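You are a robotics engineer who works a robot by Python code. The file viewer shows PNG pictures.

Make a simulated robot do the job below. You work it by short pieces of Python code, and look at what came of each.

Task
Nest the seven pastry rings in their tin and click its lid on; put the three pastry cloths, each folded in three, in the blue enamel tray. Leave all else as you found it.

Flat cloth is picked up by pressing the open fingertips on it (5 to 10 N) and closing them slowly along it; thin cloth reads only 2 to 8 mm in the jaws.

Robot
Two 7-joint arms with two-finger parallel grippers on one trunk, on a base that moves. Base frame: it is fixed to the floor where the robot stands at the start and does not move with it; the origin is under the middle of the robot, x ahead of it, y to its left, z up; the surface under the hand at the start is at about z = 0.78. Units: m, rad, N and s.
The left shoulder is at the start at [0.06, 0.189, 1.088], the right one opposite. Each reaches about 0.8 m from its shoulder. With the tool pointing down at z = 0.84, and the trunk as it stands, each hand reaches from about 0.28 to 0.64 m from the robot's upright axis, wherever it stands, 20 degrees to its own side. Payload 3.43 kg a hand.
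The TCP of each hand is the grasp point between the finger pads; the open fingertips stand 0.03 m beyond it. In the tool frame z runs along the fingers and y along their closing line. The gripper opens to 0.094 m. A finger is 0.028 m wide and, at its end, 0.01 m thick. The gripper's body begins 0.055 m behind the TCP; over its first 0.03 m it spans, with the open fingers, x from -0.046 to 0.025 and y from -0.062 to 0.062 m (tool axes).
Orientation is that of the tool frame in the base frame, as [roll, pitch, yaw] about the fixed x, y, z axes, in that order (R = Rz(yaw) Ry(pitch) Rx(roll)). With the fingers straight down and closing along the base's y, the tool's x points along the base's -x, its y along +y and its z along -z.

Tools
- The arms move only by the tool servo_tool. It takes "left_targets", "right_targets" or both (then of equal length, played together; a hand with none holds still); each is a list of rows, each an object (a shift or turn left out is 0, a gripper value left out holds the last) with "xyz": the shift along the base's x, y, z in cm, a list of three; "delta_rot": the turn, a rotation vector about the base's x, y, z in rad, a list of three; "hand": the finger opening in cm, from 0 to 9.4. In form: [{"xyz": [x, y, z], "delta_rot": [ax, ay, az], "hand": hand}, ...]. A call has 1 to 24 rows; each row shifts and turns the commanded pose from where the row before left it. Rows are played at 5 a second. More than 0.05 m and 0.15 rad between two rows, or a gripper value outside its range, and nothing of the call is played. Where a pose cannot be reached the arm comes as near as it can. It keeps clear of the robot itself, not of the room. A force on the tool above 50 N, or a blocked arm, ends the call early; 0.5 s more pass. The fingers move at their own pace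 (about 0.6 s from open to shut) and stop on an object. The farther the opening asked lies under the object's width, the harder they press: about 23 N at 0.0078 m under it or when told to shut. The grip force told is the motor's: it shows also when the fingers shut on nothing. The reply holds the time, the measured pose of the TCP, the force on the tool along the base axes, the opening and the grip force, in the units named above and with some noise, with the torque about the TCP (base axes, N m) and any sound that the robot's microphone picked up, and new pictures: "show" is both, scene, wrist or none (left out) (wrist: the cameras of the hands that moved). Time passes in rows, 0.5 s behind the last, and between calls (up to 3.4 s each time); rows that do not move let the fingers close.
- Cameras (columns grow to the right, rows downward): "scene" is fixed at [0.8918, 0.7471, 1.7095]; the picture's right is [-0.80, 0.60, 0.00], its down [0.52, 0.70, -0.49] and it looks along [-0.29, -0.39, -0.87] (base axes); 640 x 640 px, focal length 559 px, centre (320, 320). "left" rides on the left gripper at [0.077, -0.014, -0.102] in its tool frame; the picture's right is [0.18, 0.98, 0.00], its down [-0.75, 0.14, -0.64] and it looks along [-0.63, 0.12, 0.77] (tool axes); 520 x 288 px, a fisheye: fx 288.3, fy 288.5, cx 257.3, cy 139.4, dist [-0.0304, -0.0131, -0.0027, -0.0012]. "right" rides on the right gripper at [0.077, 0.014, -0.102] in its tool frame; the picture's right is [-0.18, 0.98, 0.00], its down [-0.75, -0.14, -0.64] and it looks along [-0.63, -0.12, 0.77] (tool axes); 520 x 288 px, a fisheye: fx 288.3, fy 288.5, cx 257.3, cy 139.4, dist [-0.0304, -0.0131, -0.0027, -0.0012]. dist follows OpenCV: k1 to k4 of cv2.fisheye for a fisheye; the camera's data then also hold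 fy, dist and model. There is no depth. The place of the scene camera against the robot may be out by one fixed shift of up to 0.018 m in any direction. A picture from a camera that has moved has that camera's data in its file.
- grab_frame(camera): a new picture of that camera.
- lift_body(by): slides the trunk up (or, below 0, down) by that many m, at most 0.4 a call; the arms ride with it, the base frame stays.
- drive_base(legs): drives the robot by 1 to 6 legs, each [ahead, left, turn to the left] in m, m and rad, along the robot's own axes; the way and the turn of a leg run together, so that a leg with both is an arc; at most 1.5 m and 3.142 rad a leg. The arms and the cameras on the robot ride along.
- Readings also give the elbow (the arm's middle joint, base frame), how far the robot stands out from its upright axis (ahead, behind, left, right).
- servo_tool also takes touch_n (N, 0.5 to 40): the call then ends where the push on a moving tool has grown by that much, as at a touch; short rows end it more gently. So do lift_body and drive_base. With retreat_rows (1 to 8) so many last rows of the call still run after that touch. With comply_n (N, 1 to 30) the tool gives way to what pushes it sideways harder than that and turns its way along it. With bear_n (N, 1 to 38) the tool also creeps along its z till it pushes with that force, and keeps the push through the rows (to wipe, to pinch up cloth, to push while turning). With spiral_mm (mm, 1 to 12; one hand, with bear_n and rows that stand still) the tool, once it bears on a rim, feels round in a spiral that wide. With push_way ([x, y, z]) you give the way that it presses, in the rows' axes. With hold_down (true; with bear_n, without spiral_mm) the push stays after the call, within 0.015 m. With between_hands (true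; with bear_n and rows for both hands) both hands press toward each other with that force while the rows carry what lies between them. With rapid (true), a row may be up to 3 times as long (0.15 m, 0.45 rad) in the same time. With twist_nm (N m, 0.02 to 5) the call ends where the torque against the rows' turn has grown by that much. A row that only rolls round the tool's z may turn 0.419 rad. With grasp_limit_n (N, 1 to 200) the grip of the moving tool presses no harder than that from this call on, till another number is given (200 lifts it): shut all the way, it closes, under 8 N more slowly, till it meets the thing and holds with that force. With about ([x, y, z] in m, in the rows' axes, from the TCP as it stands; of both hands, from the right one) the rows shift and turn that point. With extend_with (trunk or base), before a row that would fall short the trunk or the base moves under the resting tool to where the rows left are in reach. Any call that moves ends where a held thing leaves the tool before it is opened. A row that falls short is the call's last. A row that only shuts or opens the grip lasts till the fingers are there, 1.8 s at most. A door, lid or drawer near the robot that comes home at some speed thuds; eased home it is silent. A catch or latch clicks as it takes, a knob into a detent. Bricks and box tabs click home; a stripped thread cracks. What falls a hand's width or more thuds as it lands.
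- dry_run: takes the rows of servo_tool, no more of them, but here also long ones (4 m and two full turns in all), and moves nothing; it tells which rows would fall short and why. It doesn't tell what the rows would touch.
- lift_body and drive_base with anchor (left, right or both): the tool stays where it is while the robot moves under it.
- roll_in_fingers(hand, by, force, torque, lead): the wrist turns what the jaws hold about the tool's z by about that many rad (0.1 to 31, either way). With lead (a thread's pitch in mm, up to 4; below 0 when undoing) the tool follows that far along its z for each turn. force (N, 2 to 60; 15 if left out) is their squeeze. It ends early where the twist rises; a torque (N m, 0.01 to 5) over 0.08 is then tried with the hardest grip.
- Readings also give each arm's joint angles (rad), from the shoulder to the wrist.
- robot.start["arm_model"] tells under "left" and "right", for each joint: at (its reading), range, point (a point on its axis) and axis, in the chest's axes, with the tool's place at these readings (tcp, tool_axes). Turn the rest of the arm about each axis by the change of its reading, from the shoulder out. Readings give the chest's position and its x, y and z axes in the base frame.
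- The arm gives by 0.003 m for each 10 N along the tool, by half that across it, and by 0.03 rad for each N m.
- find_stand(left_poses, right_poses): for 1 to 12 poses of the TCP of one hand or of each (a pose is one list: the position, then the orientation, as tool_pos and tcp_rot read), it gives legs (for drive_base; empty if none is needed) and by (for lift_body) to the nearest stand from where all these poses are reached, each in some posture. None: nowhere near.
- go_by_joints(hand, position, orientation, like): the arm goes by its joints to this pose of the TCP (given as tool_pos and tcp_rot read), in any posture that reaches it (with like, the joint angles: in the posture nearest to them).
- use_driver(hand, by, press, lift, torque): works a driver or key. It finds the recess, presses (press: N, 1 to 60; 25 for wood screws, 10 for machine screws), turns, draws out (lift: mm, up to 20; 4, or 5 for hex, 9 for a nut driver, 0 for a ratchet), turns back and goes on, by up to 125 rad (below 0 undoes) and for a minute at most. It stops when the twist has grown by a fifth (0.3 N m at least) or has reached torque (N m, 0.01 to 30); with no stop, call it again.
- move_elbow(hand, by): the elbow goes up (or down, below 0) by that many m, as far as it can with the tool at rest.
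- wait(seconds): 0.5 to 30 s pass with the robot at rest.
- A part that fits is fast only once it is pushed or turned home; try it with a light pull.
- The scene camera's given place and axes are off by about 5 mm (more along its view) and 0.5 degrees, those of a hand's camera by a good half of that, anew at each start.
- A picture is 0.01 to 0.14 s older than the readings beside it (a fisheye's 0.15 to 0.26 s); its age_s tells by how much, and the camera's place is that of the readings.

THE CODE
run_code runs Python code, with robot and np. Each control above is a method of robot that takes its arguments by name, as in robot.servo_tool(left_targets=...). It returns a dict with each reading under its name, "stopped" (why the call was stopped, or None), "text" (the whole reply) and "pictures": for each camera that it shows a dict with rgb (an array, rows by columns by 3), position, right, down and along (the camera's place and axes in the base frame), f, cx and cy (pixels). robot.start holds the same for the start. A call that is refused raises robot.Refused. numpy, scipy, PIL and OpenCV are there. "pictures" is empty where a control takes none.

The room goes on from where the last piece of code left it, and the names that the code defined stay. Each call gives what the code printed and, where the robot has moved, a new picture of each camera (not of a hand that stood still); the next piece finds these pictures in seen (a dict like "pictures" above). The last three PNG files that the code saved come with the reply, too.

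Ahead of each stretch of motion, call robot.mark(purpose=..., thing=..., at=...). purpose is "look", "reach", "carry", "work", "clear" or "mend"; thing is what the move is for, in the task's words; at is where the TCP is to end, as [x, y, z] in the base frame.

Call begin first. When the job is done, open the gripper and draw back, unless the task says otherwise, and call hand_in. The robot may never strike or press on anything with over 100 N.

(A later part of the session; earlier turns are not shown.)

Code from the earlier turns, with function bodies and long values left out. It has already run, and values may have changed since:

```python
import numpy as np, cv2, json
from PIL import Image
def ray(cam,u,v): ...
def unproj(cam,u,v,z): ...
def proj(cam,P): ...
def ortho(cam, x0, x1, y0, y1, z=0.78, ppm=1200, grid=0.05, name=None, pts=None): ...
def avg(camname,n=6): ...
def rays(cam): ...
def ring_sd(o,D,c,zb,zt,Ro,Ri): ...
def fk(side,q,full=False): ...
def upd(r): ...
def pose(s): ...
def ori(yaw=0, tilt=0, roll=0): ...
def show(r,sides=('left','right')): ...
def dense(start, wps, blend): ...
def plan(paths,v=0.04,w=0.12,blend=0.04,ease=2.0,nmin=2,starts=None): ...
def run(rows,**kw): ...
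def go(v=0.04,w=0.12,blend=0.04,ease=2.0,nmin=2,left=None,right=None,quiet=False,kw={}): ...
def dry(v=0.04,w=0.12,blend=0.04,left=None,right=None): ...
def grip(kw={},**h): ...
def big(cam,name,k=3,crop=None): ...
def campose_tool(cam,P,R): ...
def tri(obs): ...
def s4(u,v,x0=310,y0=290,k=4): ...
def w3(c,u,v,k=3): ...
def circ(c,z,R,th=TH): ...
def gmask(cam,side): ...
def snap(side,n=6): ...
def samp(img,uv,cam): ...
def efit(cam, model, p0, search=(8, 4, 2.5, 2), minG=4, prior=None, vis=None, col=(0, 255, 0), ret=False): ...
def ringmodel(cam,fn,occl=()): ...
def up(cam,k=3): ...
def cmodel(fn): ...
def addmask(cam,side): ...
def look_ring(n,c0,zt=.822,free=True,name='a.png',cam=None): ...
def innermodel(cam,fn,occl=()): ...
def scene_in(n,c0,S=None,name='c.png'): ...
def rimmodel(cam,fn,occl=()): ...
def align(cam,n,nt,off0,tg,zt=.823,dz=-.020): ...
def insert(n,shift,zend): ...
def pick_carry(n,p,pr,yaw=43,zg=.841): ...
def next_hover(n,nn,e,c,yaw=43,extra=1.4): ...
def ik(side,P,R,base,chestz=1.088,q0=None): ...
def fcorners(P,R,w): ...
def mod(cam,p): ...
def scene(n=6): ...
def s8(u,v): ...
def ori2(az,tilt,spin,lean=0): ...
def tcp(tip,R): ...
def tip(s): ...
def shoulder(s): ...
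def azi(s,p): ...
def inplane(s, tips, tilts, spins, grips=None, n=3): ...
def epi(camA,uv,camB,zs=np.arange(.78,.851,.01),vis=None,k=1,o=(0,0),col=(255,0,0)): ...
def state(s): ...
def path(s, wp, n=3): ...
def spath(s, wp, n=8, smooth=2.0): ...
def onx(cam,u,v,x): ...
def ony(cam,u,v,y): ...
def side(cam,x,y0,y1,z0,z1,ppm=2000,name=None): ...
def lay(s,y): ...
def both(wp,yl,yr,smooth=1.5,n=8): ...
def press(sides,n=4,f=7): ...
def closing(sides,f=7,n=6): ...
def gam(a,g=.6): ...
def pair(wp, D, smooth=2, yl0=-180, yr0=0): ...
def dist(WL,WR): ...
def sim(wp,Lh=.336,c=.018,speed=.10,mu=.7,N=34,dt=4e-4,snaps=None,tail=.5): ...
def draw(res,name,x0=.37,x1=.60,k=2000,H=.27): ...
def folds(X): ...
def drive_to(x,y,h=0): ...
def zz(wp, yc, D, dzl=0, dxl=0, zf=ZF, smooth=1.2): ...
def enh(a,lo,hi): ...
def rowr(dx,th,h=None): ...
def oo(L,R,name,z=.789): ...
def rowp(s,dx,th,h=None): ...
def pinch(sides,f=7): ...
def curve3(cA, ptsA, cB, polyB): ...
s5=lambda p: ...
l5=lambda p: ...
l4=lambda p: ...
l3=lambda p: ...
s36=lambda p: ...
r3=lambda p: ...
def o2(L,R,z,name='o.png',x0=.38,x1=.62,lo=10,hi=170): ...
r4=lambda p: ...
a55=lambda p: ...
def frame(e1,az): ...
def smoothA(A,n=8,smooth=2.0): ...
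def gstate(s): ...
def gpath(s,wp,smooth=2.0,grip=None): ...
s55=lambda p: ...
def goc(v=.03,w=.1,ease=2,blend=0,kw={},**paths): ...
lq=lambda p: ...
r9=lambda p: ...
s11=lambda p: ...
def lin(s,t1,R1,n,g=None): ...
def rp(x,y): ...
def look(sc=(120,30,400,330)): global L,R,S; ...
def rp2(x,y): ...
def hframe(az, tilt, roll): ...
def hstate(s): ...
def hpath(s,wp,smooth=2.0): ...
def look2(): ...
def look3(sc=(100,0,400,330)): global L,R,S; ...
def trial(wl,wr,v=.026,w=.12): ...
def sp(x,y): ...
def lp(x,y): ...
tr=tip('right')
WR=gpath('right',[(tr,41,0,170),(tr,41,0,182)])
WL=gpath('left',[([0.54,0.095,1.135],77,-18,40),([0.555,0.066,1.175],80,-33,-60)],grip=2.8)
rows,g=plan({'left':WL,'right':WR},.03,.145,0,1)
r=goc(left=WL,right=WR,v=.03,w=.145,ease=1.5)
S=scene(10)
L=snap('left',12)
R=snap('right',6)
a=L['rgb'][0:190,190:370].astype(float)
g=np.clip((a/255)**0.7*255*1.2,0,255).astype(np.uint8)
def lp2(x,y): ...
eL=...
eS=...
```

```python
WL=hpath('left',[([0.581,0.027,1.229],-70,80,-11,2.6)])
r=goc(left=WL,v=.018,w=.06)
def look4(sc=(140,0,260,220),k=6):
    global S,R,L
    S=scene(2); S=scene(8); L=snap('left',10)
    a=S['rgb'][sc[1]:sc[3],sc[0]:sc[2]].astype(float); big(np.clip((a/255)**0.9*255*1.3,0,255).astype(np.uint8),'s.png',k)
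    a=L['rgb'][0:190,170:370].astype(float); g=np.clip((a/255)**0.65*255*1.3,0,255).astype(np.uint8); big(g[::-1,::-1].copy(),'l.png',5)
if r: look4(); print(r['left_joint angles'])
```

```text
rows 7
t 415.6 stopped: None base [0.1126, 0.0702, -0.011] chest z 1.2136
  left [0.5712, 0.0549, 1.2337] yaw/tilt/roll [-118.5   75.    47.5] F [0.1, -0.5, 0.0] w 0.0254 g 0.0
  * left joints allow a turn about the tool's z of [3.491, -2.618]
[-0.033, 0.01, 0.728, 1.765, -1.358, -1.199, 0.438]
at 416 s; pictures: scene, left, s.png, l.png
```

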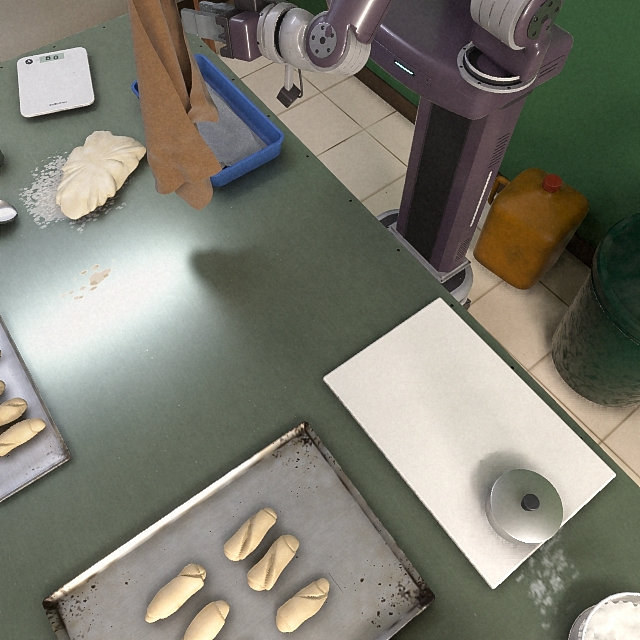

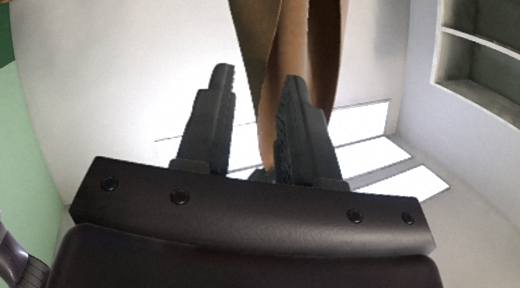

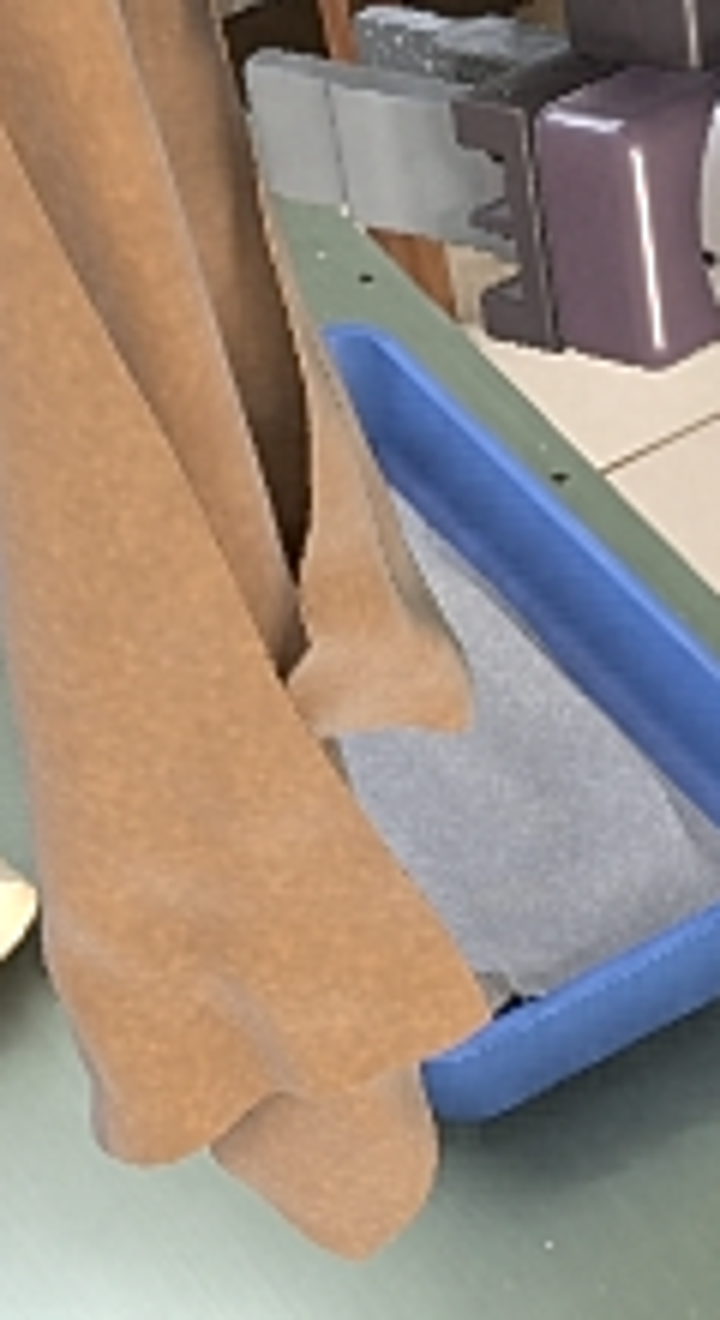

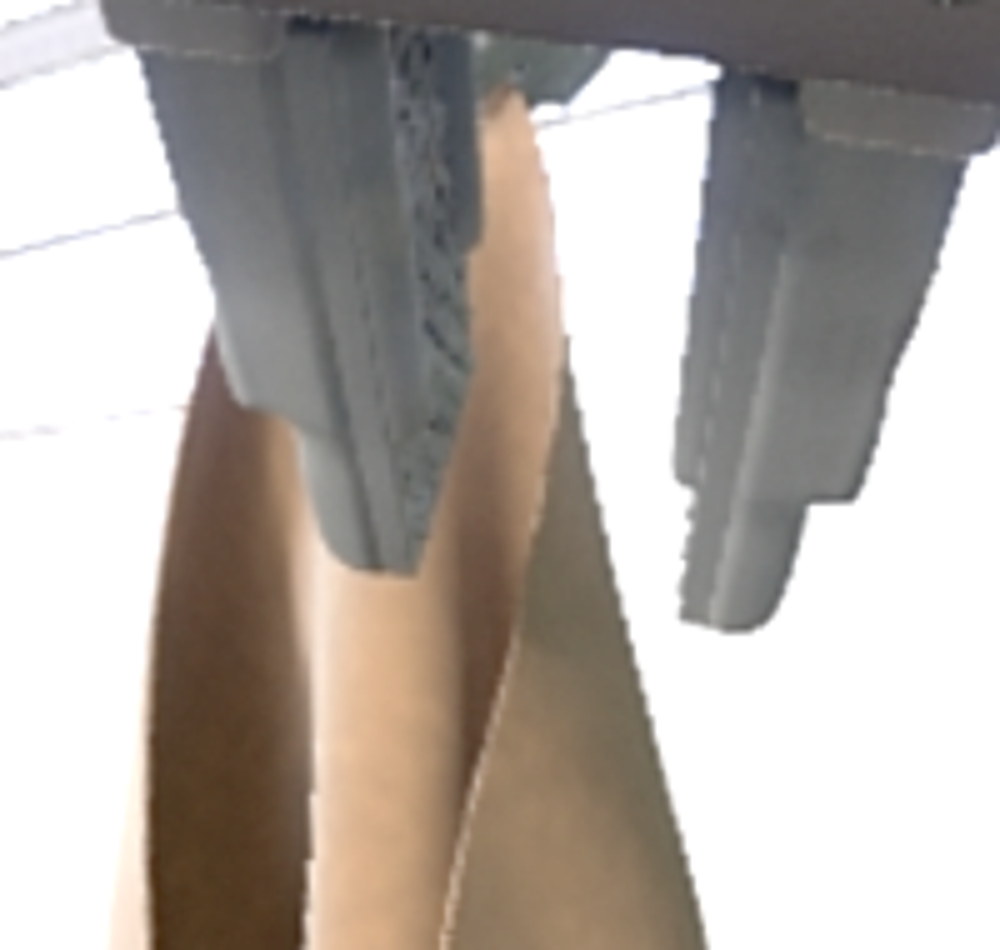

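```python
WL=hpath('left',[([0.5865,0.007,1.225],-70,80,-11,2.6),([0.589,-0.006,1.222],-71,81,-9,1.9),([0.590,-0.017,1.218],-72,82,-7,1.3)])
robot.mark(purpose='reach',thing='brown pastry cloth, its short edge',at=[float(x) for x in WL[-1][0]])
r=goc(left=WL,v=.009,w=.05)
if r: look4()
```

```text
rows 8
t 418.0 stopped: None base [0.1126, 0.0702, -0.011] chest z 1.2136
  left [0.5799, 0.0111, 1.2222] yaw/tilt/roll [-113.9   79.6   41.4] F [0.0, -0.6, 0.3] w 0.0109 g 0.1
  * left joints allow a turn about the tool's z of [3.665, -2.618]
at 429 s; pictures: scene, left, s.png, l.png
```

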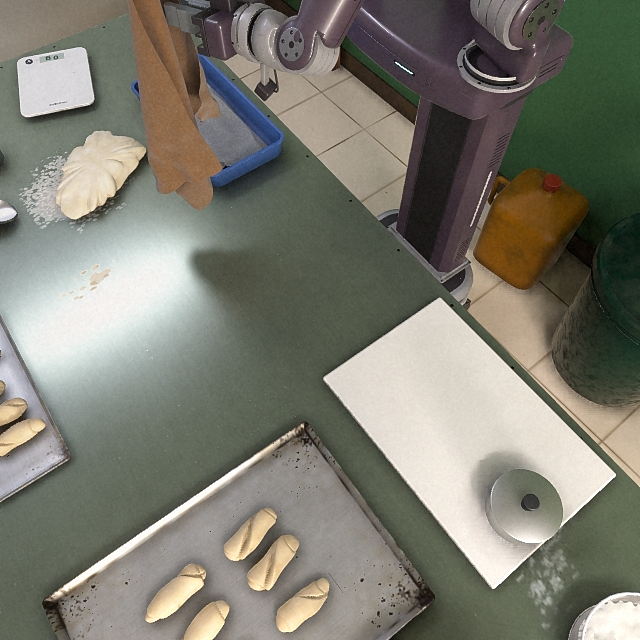

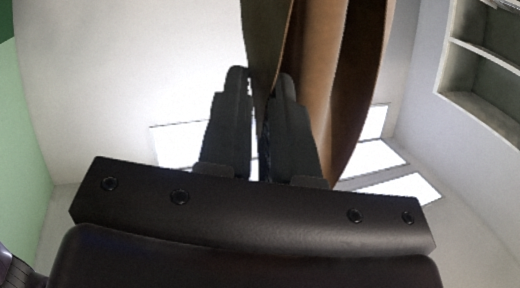

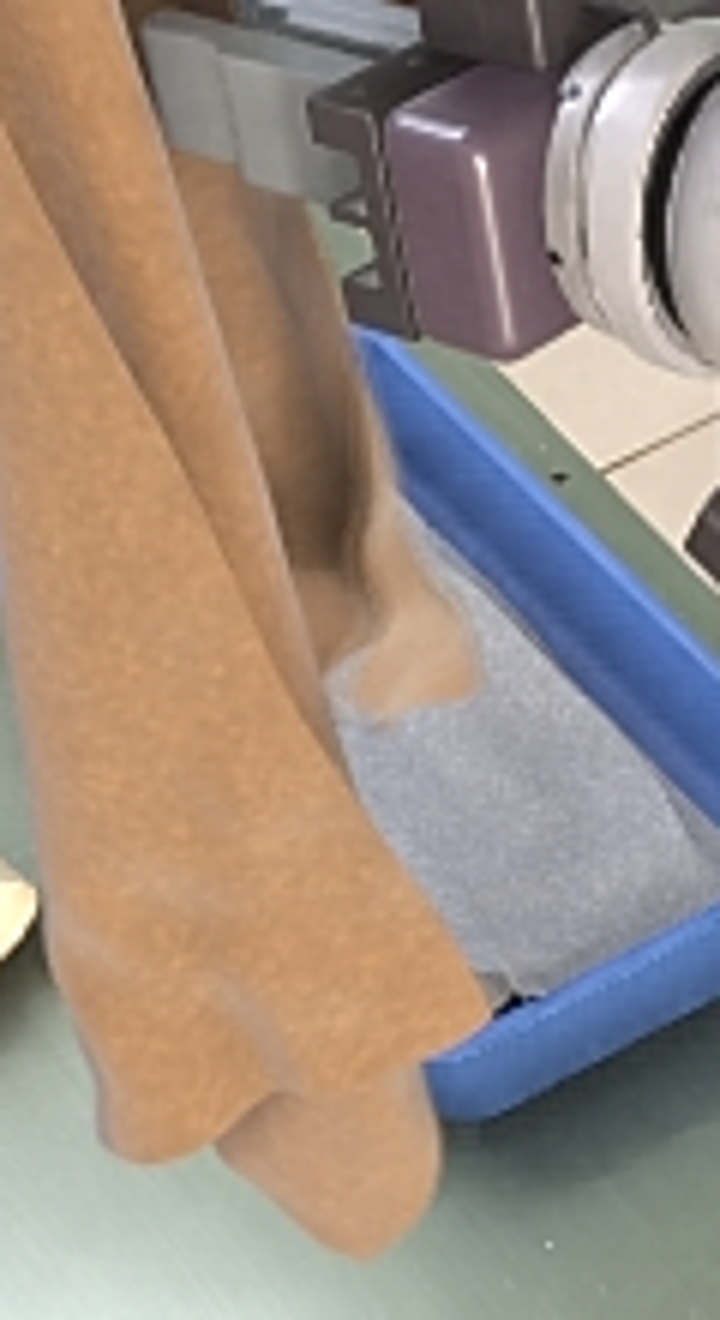

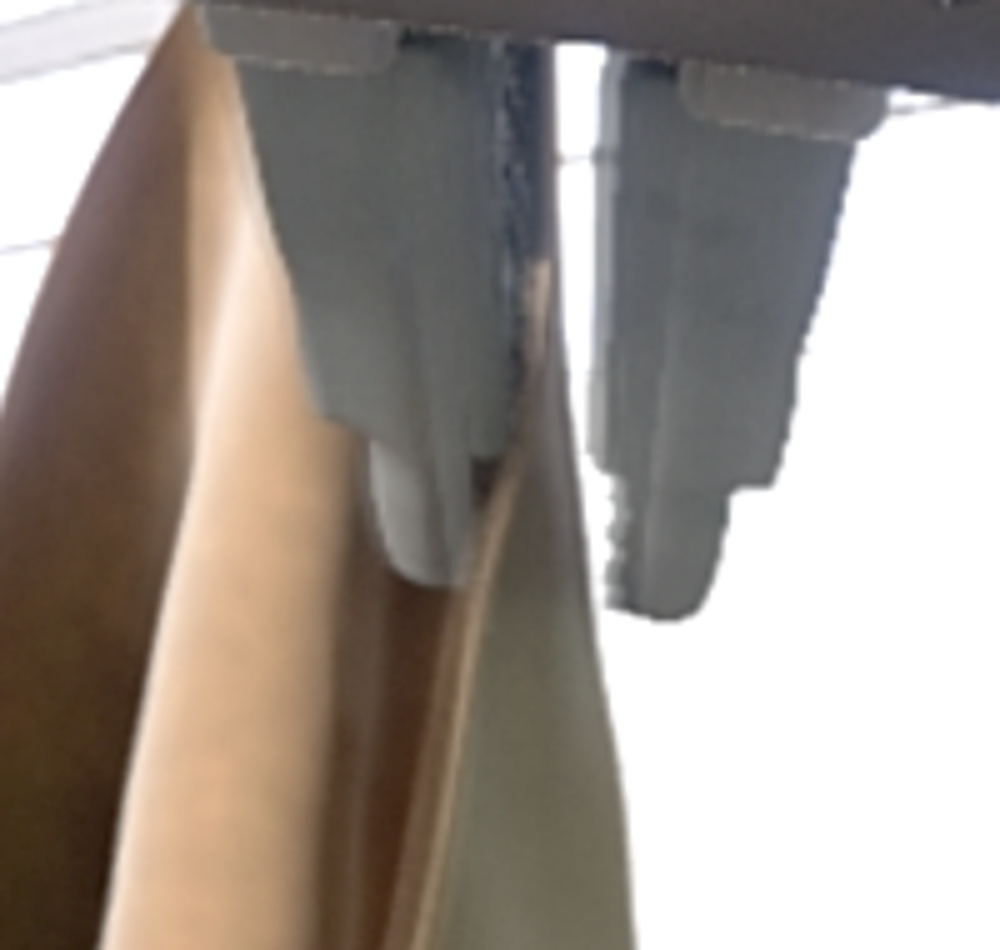

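```python
WL=hpath('left',[([0.586,-0.013,1.175],-75,85,-3,1.3),([0.582,-0.007,1.135],-78,87,0,1.3),([0.580,-0.002,1.105],-80,88,0,1.3)])
robot.mark(purpose='reach',thing='brown pastry cloth, its first corner by the edge',at=[float(x) for x in WL[-1][0]])
r=goc(left=WL,v=.011,w=.05)
if r: look4(); print(r['left_joint angles'])
```

```text
rows 13
t 433.3 stopped: None base [0.1126, 0.0702, -0.011] chest z 1.2138
  left [0.5747, 0.0277, 1.1064] yaw/tilt/roll [-85.6  88.1   5.7] F [0.3, -0.8, 0.1] w 0.013 g 0.1
  * left joints allow a turn about the tool's z of [3.665, -2.793]
[-0.07, 0.496, 0.833, 1.473, -1.34, -1.456, 0.325]
at 434 s; pictures: scene, left, s.png, l.png
```

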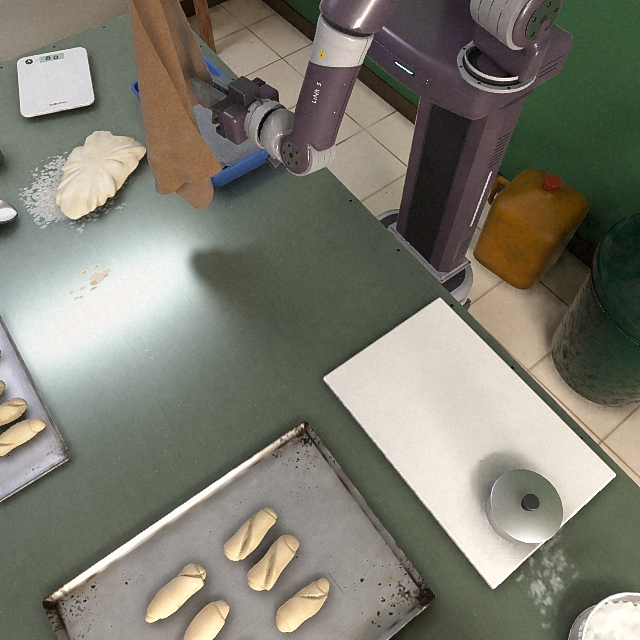

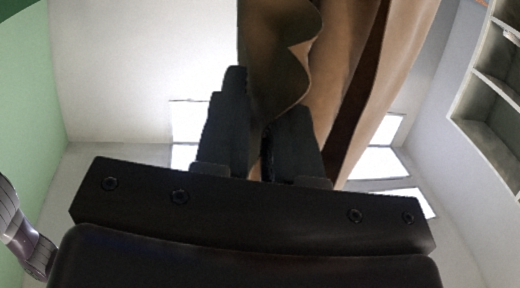

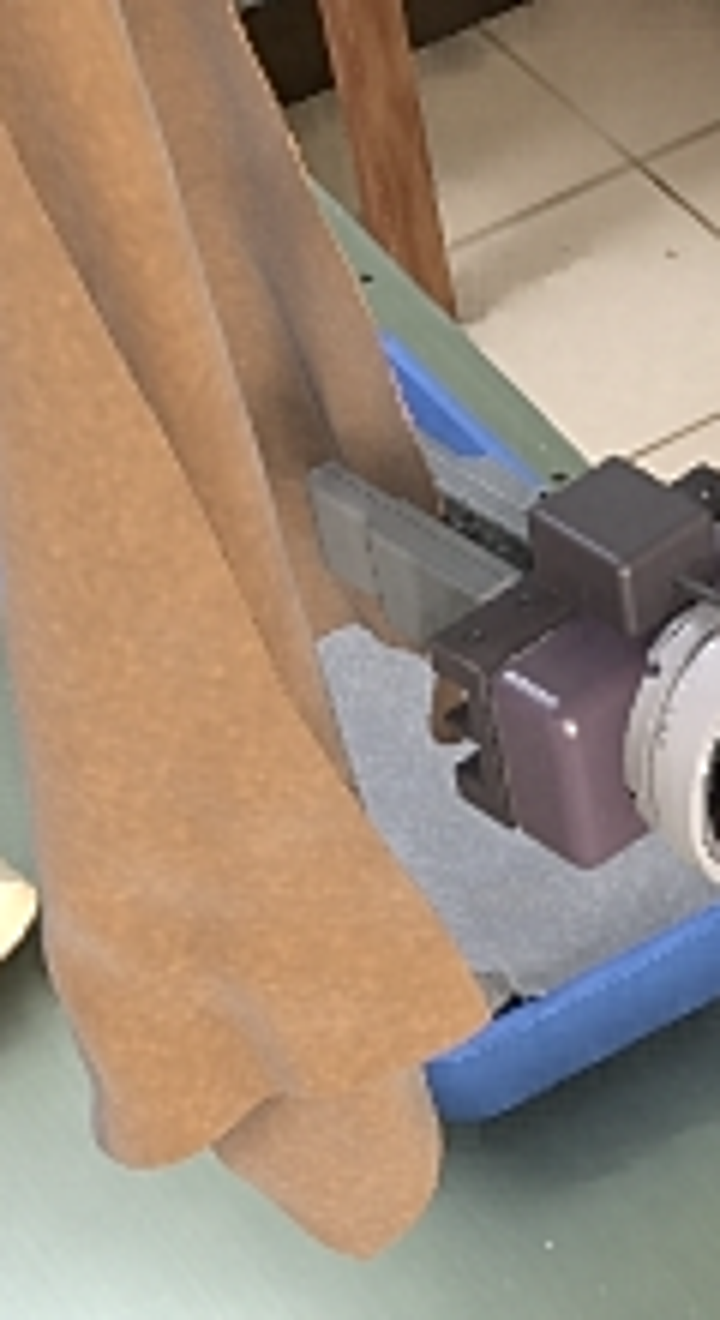

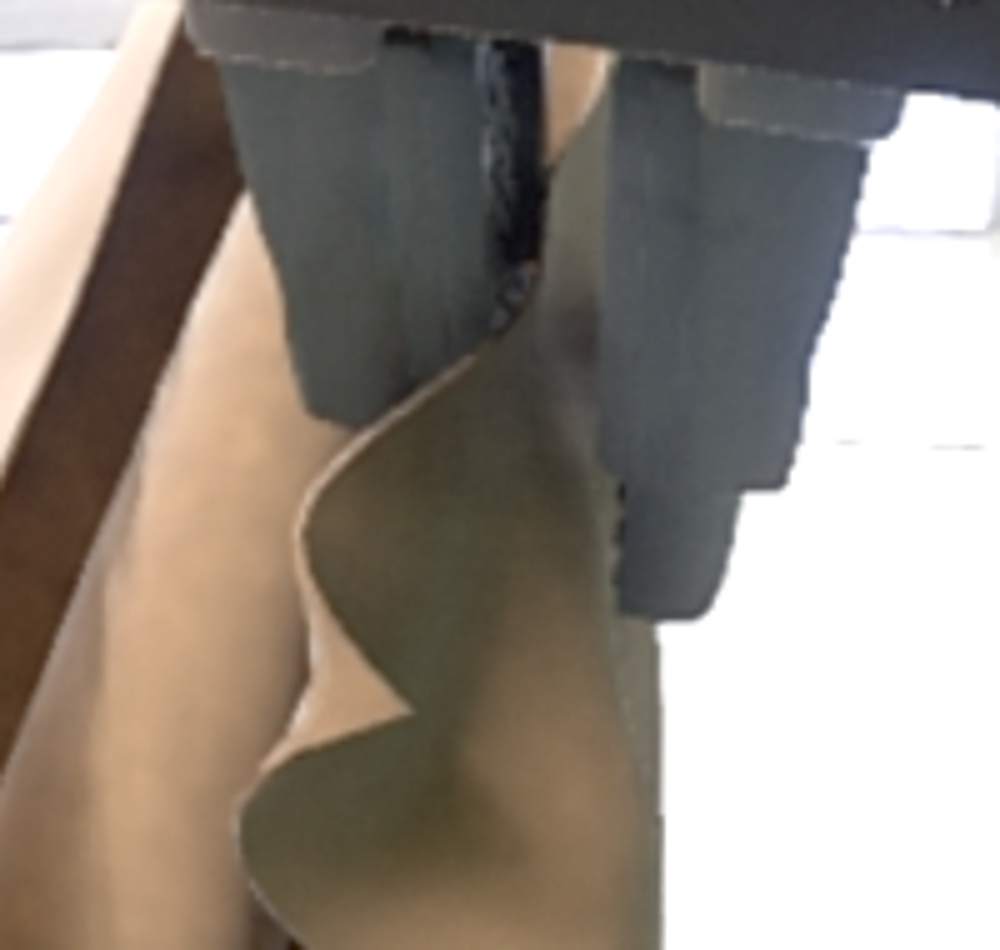

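```python
P,Rl=pose('left'); M=Rl.as_matrix(); c=np.array(L['position']); tr=tip('right')
def lp3(x,y): return (370-x/5-.5,190-y/5-.5)
for nm,q in [('tip',(412,712)),('bulge',(300,530)),('bottom bulge',(238,820)),('edge at finger',(530,300))]:
    d_=ray(L,*lp3(*q)); print(nm)
    for s in np.arange(.08,.131,.01):
        X=c+d_*s; u,v=proj(S,X); print('  ',X.round(3),'tool',(M.T@(X-P)).round(3),'dist',np.linalg.norm(X-tr).round(3),round((u-140)*6),round(v*6))
L1=L
a=S['rgb'][70:150,180:250].astype(float); big(np.clip((a/255)**0.8*255*1.4,0,255).astype(np.uint8),'s.png',12)
```

```text
tip
   [0.57  0.056 1.057] tool [ 0.05  -0.    -0.027] dist 0.266 545 736
   [0.573 0.047 1.06 ] tool [ 0.047  0.002 -0.018] dist 0.26 516 714
   [0.576 0.039 1.063] tool [ 0.043  0.003 -0.009] dist 0.255 486 692
   [0.58  0.03  1.066] tool [0.04  0.005 0.   ] dist 0.25 457 670
   [0.583 0.021 1.069] tool [0.037 0.007 0.01 ] dist 0.246 427 648
   [0.586 0.012 1.073] tool [0.033 0.008 0.019] dist 0.241 398 626
bulge
   [0.576 0.062 1.065] tool [ 0.043  0.008 -0.032] dist 0.259 532 736
   [0.581 0.054 1.069] tool [ 0.039  0.01  -0.024] dist 0.252 501 714
   [0.585 0.046 1.073] tool [ 0.034  0.013 -0.015] dist 0.246 469 692
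   [0.589 0.038 1.077] tool [ 0.03   0.016 -0.007] dist 0.24 437 669
   [0.593 0.03  1.081] tool [0.026 0.018 0.002] dist 0.234 406 647
   [0.597 0.022 1.085] tool [0.021 0.021 0.011] dist 0.228 374 624
bottom bulge
   [0.578 0.057 1.049] tool [ 0.058  0.008 -0.027] dist 0.272 527 774
   [0.582 0.049 1.051] tool [ 0.056  0.01  -0.017] dist 0.268 495 757
   [0.586 0.04  1.053] tool [ 0.054  0.013 -0.008] dist 0.263 464 740
   [0.59  0.031 1.055] tool [0.051 0.016 0.001] dist 0.259 432 722
   [0.595 0.022 1.057] tool [0.049 0.018 0.011] dist 0.256 401 705
   [0.599 0.013 1.059] tool [0.047 0.021 0.02 ] dist 0.253 370 688
edge at finger
   [0.565 0.066 1.078] tool [ 0.029 -0.003 -0.038] dist 0.249 567 685
   [0.568 0.058 1.084] tool [ 0.023 -0.001 -0.031] dist 0.241 540 656
   [0.571 0.051 1.09 ] tool [ 0.017  0.    -0.023] dist 0.233 512 627
   [0.573 0.043 1.096] tool [ 0.011  0.001 -0.015] dist 0.226 485 597
   [0.576 0.035 1.101] tool [ 0.005  0.003 -0.007] dist 0.218 457 568
   [0.579 0.027 1.107] tool [-0.001  0.004  0.001] dist 0.211 429 538
at 434 s; pictures: s.png
```

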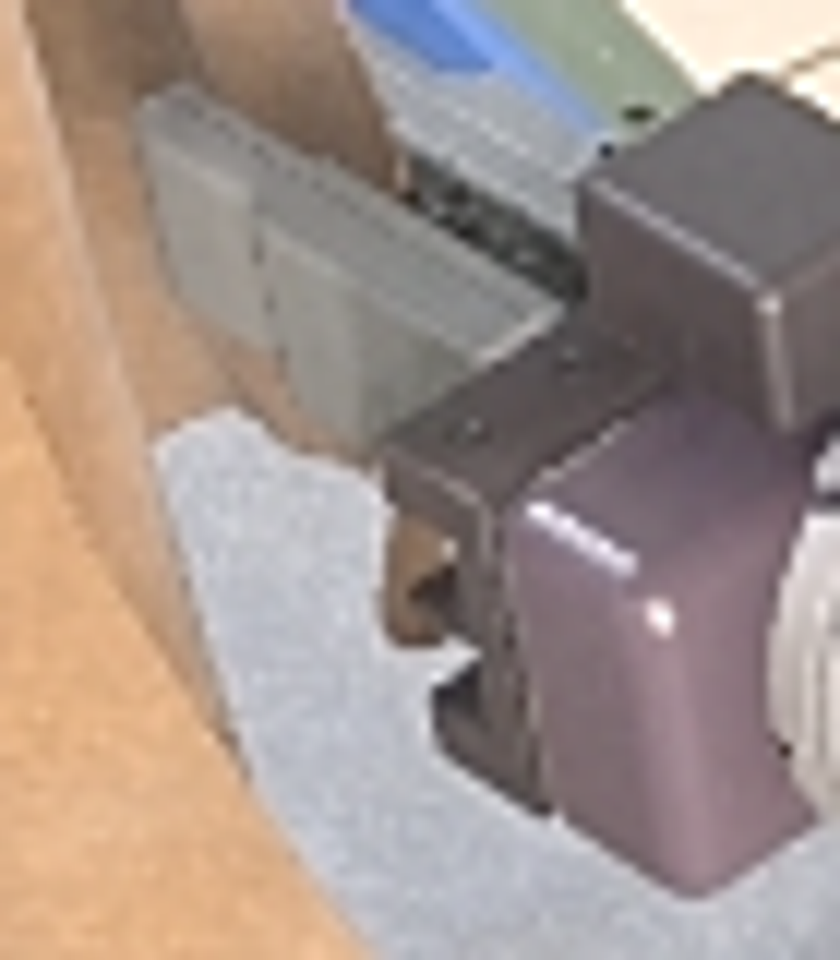

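```python
t0=tip('left'); t1=t0+M[:,2]*-0.008+M[:,0]*0.035+M[:,1]*0.003; print(t1)
WL=hpath('left',[((t0+t1)/2,-80,88,0,2.0),(t1,-80,88,0,2.0)])
r=goc(left=WL,v=.008,w=.05)
if r: look4()
```

```text
[0.58141314 0.00771966 1.07071079]
rows 7
t 435.2 stopped: None base [0.1126, 0.0702, -0.011] chest z 1.2138
  left [0.577, 0.0372, 1.0713] yaw/tilt/roll [-75.1  87.9  -4.9] F [-0.1, -0.5, 0.1] w 0.0201 g 0.2
  * left joints allow a turn about the tool's z of [3.491, -2.793]
at 435 s; pictures: scene, left, s.png, l.png
```

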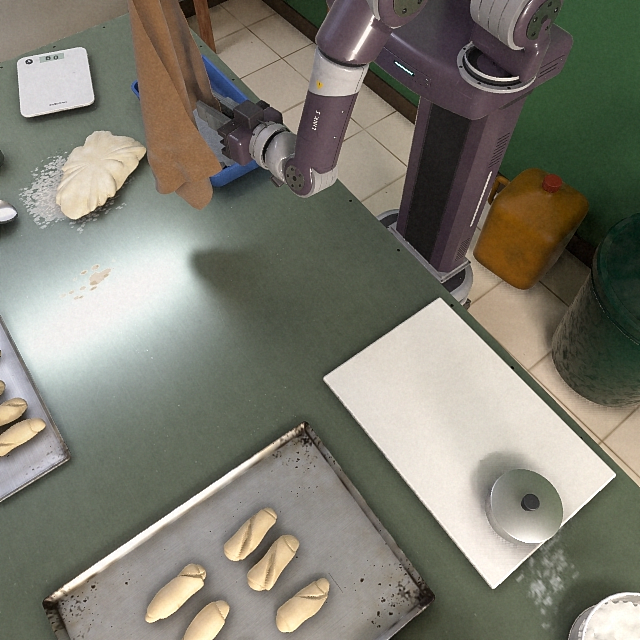

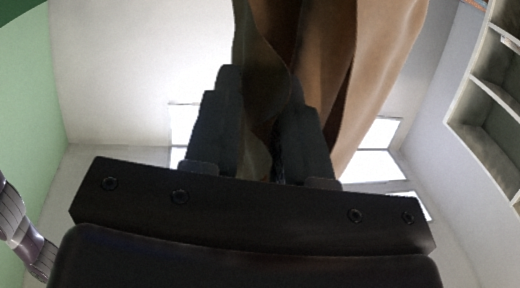

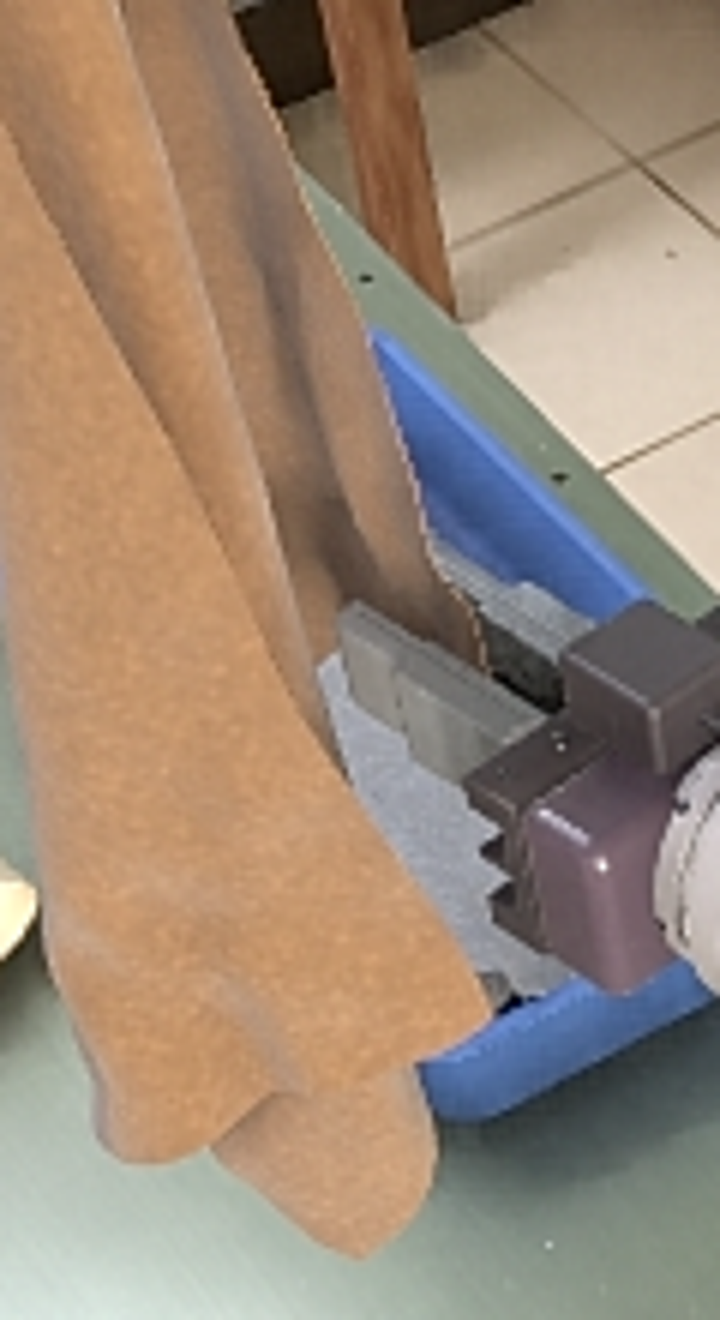

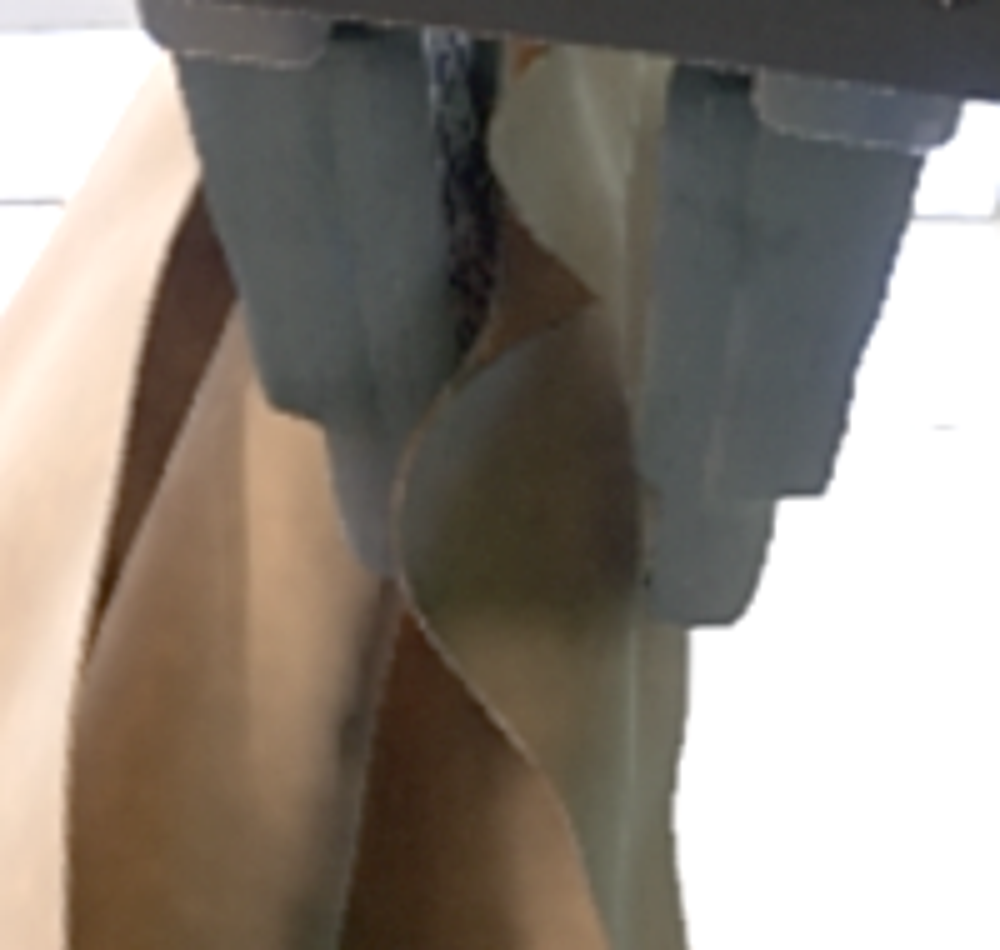

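```python
P,Rl=pose('left'); M=Rl.as_matrix(); c=np.array(L['position'])
for a_,b_ in [((412,712),(598,298)),((238,820),(395,510))]:
    X,res=tri([(L1,*lp3(*a_)),(L,*lp3(*b_))]); print(X.round(3),res,(M.T@(X-P)).round(3),np.linalg.norm(X-tr).round(3))
X,res=tri([(S,140+487/6-.4,668/6-.4),(L,*lp3(495,130))]); print(X.round(3),res,(M.T@(X-P)).round(3))
L1=L
t0=tip('left'); t1=t0+M[:,2]*-0.017+M[:,0]*0.006; print(t1)
WL=hpath('left',[(t1,-80,88,0,2.0)])
r=goc(left=WL,v=.008,w=.05)
if r: look4()
```

```text
[0.568 0.06  1.056] [0.2, 0.2] [ 0.016 -0.005 -0.023] 0.268
[0.594 0.023 1.057] [0.1, 0.1] [0.014 0.014 0.018] 0.256
[0.582 0.05  1.081] [1.5, 1.5] [-0.01   0.007 -0.012]
[0.57919938 0.02461945 1.06482757]
rows 5
t 436.7 stopped: None base [0.1126, 0.0701, -0.011] chest z 1.2138
  left [0.5736, 0.0542, 1.0666] yaw/tilt/roll [-75.   87.9  -5. ] F [0.5, -0.8, -0.4] w 0.0201 g 0.0
  * left joints allow a turn about the tool's z of [3.491, -2.793]
at 437 s; pictures: scene, left, s.png, l.png
```

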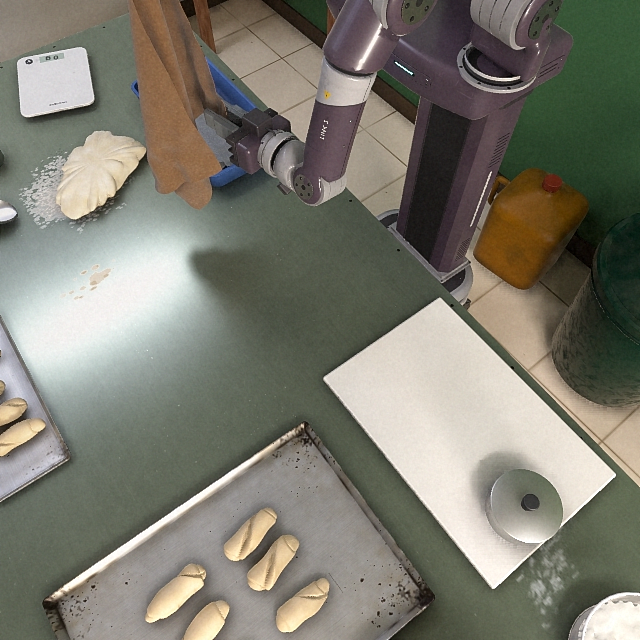

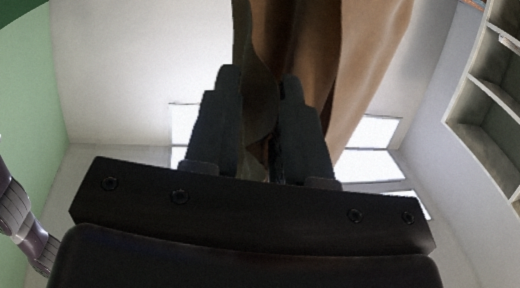

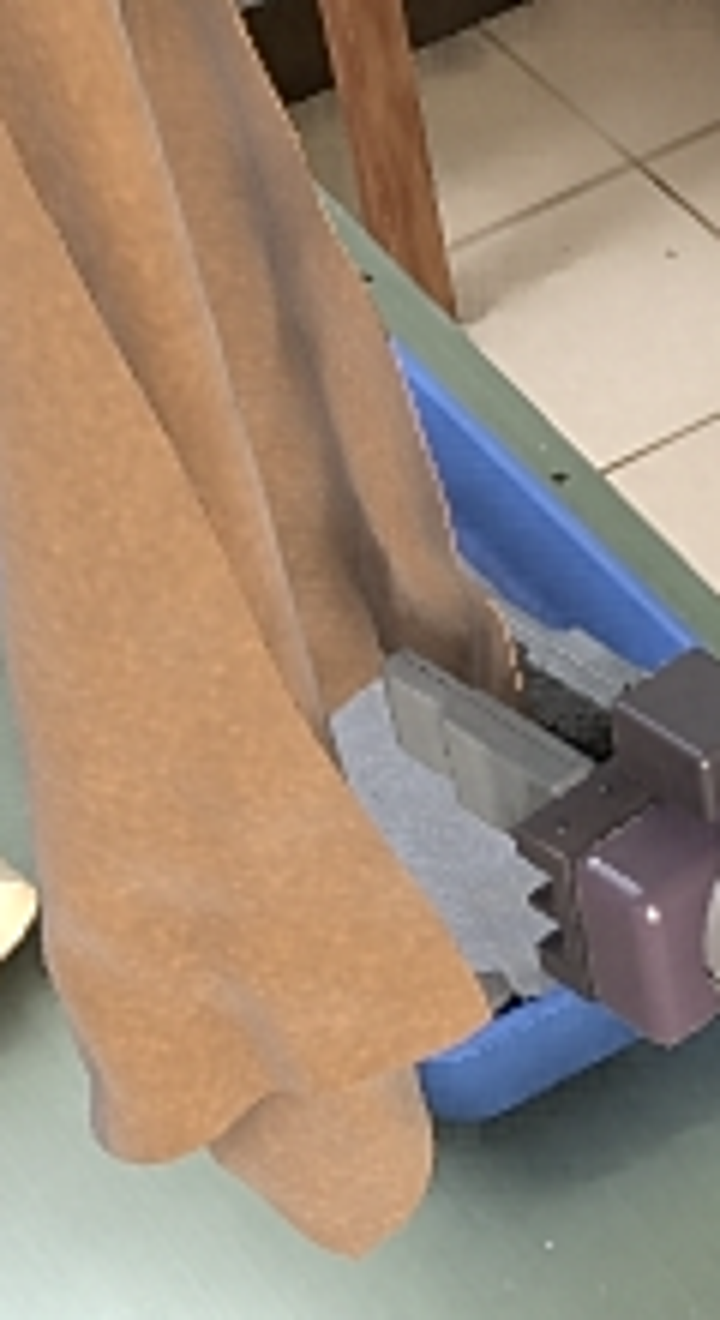

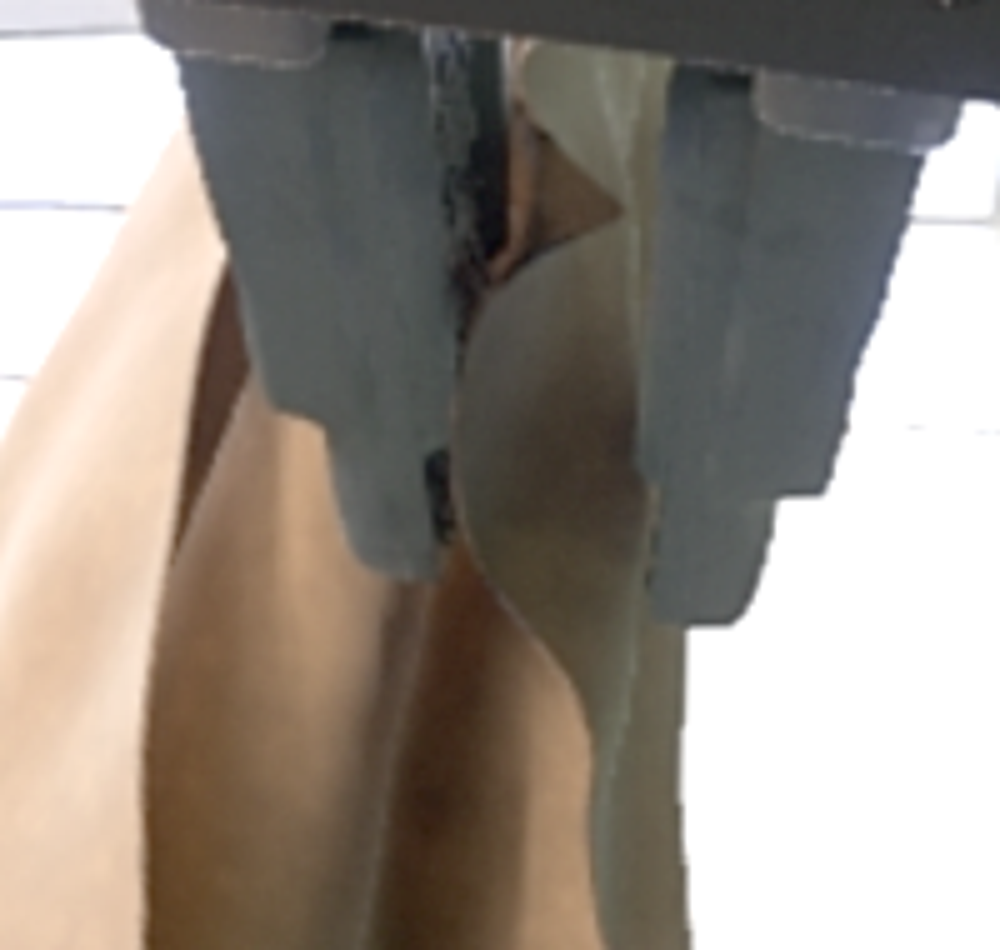

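```python
dl=(M[:,1]*-0.45).tolist()
r=run({'left':[{'xyz':dl,'hand':2.9},{},{}]}); show(r,('left',))
look4()
```

```text
t 437.4 stopped: None base [0.1126, 0.0702, -0.011] chest z 1.2138
  left [0.5691, 0.0534, 1.0664] yaw/tilt/roll [-73.5  87.9  -6.5] F [0.2, -0.6, 0.3] w 0.0291 g 0.0
  * left_mean force [0.1, -0.49, 0.22]
  * right_mean force [-0.24, 0.56, 0.13]
  * left joints allow a turn about the tool's z of [3.491, -2.793]
at 438 s; pictures: scene, left, s.png, l.png
```

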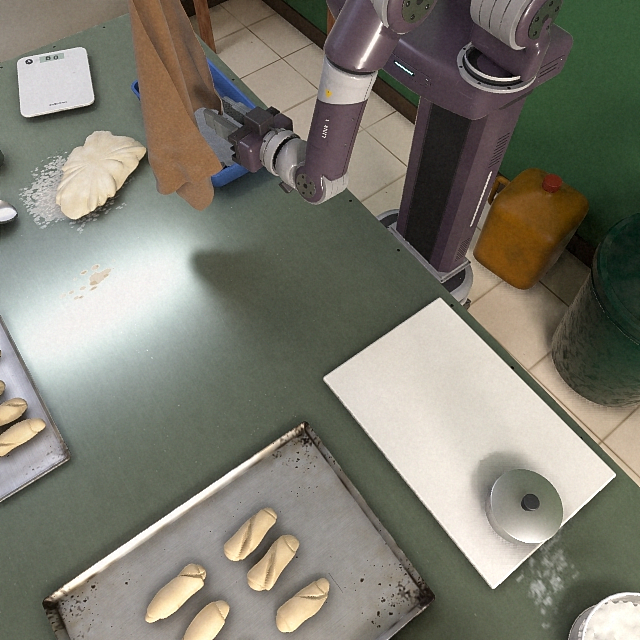

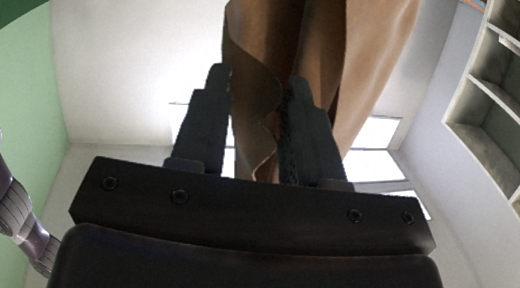

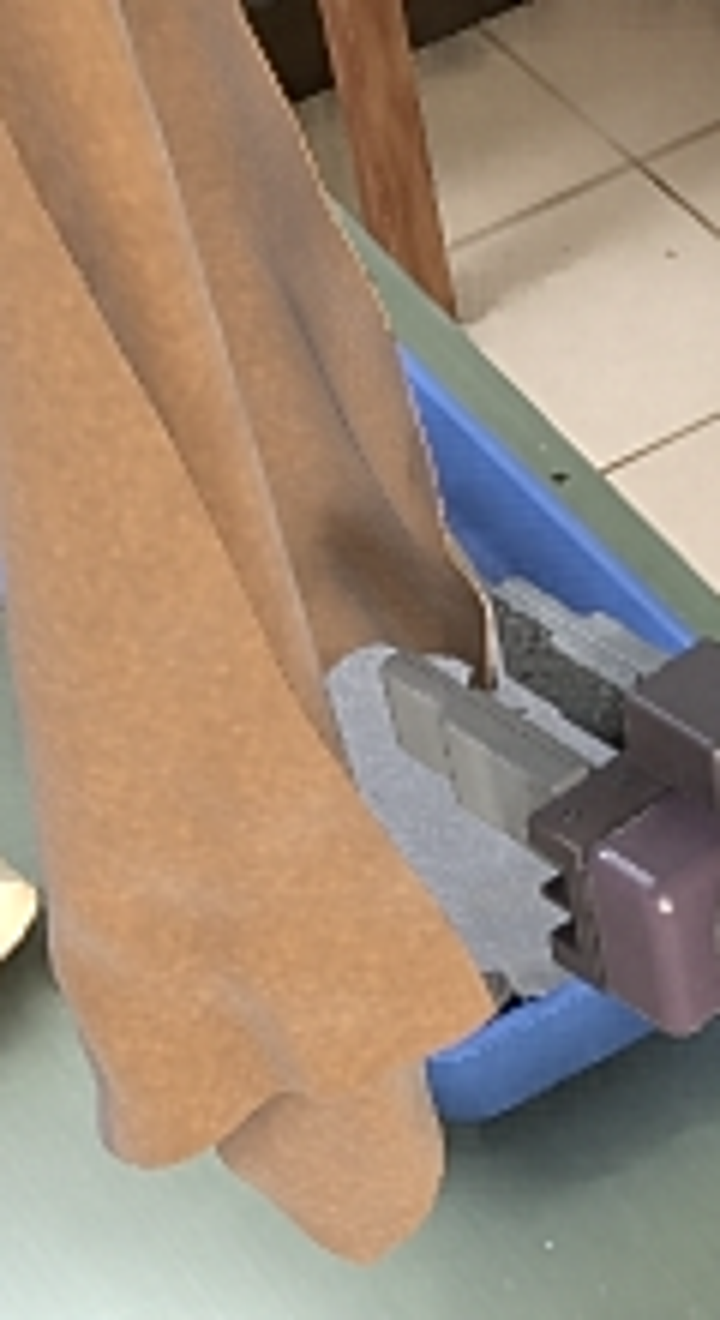

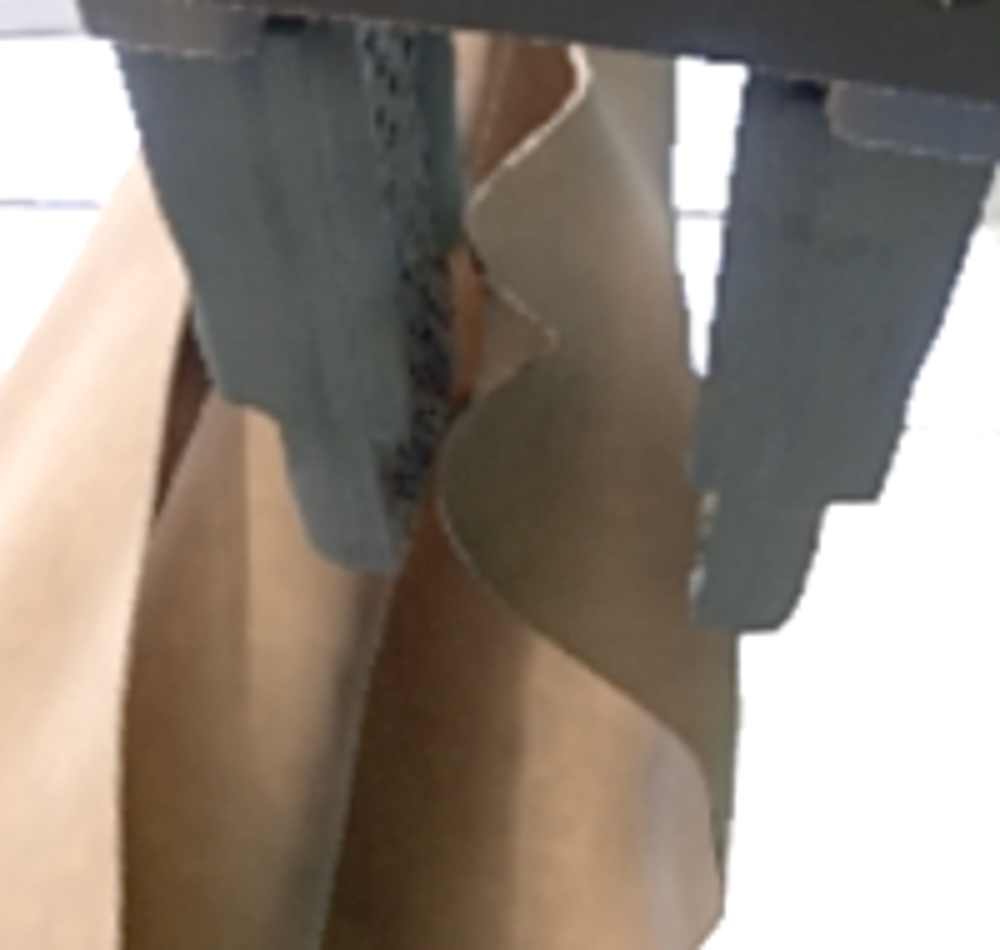

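```python
robot.mark(purpose='work',thing='brown pastry cloth: grip its first corner by the edge',at=[float(x) for x in pose('left')[0]])
dl=(M[:,0]*-0.15+M[:,1]*0.1).tolist()
r=run({'left':[{'xyz':dl,'hand':1.5},{'hand':0},{'hand':0}]}); show(r,('left','right'))
look4(); print(np.linalg.norm(tip('left')-tip('right')),gstate('left'),gstate('right'),r['left_joint angles'],r['right_joint angles'])
```

```text
t 438.8 stopped: None base [0.1126, 0.0702, -0.011] chest z 1.2138
  left [0.5705, 0.0538, 1.0673] yaw/tilt/roll [-81.   88.2   1. ] F [0.2, -0.6, -0.1] w 0.0053 g 23.9
  right [0.6117, -0.0054, 1.3321] yaw/tilt/roll [178.6 -39.6 -10.5] F [-0.3, 0.6, 0.2] w 0.0019 g 22.9
  * left_mean force [0.83, -0.59, 0.14]
  * right_mean force [-0.27, 0.58, 0.08]
  * left joints allow a turn about the tool's z of [3.491, -2.793]
0.2503659528991637 [ 5.75714854e-01  2.42721151e-02  1.06634642e+00  8.81784867e+01
 -4.95601411e+01 -8.00164579e+01] [ 6.30623947e-01 -3.75793637e-04  1.30937025e+00  4.07418038e+01
  7.47624971e-02  1.82420394e+02] [0.002, 0.604, 0.86, 1.415, -1.401, -1.494, 0.257] [-0.264, 0.068, -0.063, 1.848, 0.005, 0.574, -2.932]
at 450 s; pictures: scene, left, s.png, l.png
```

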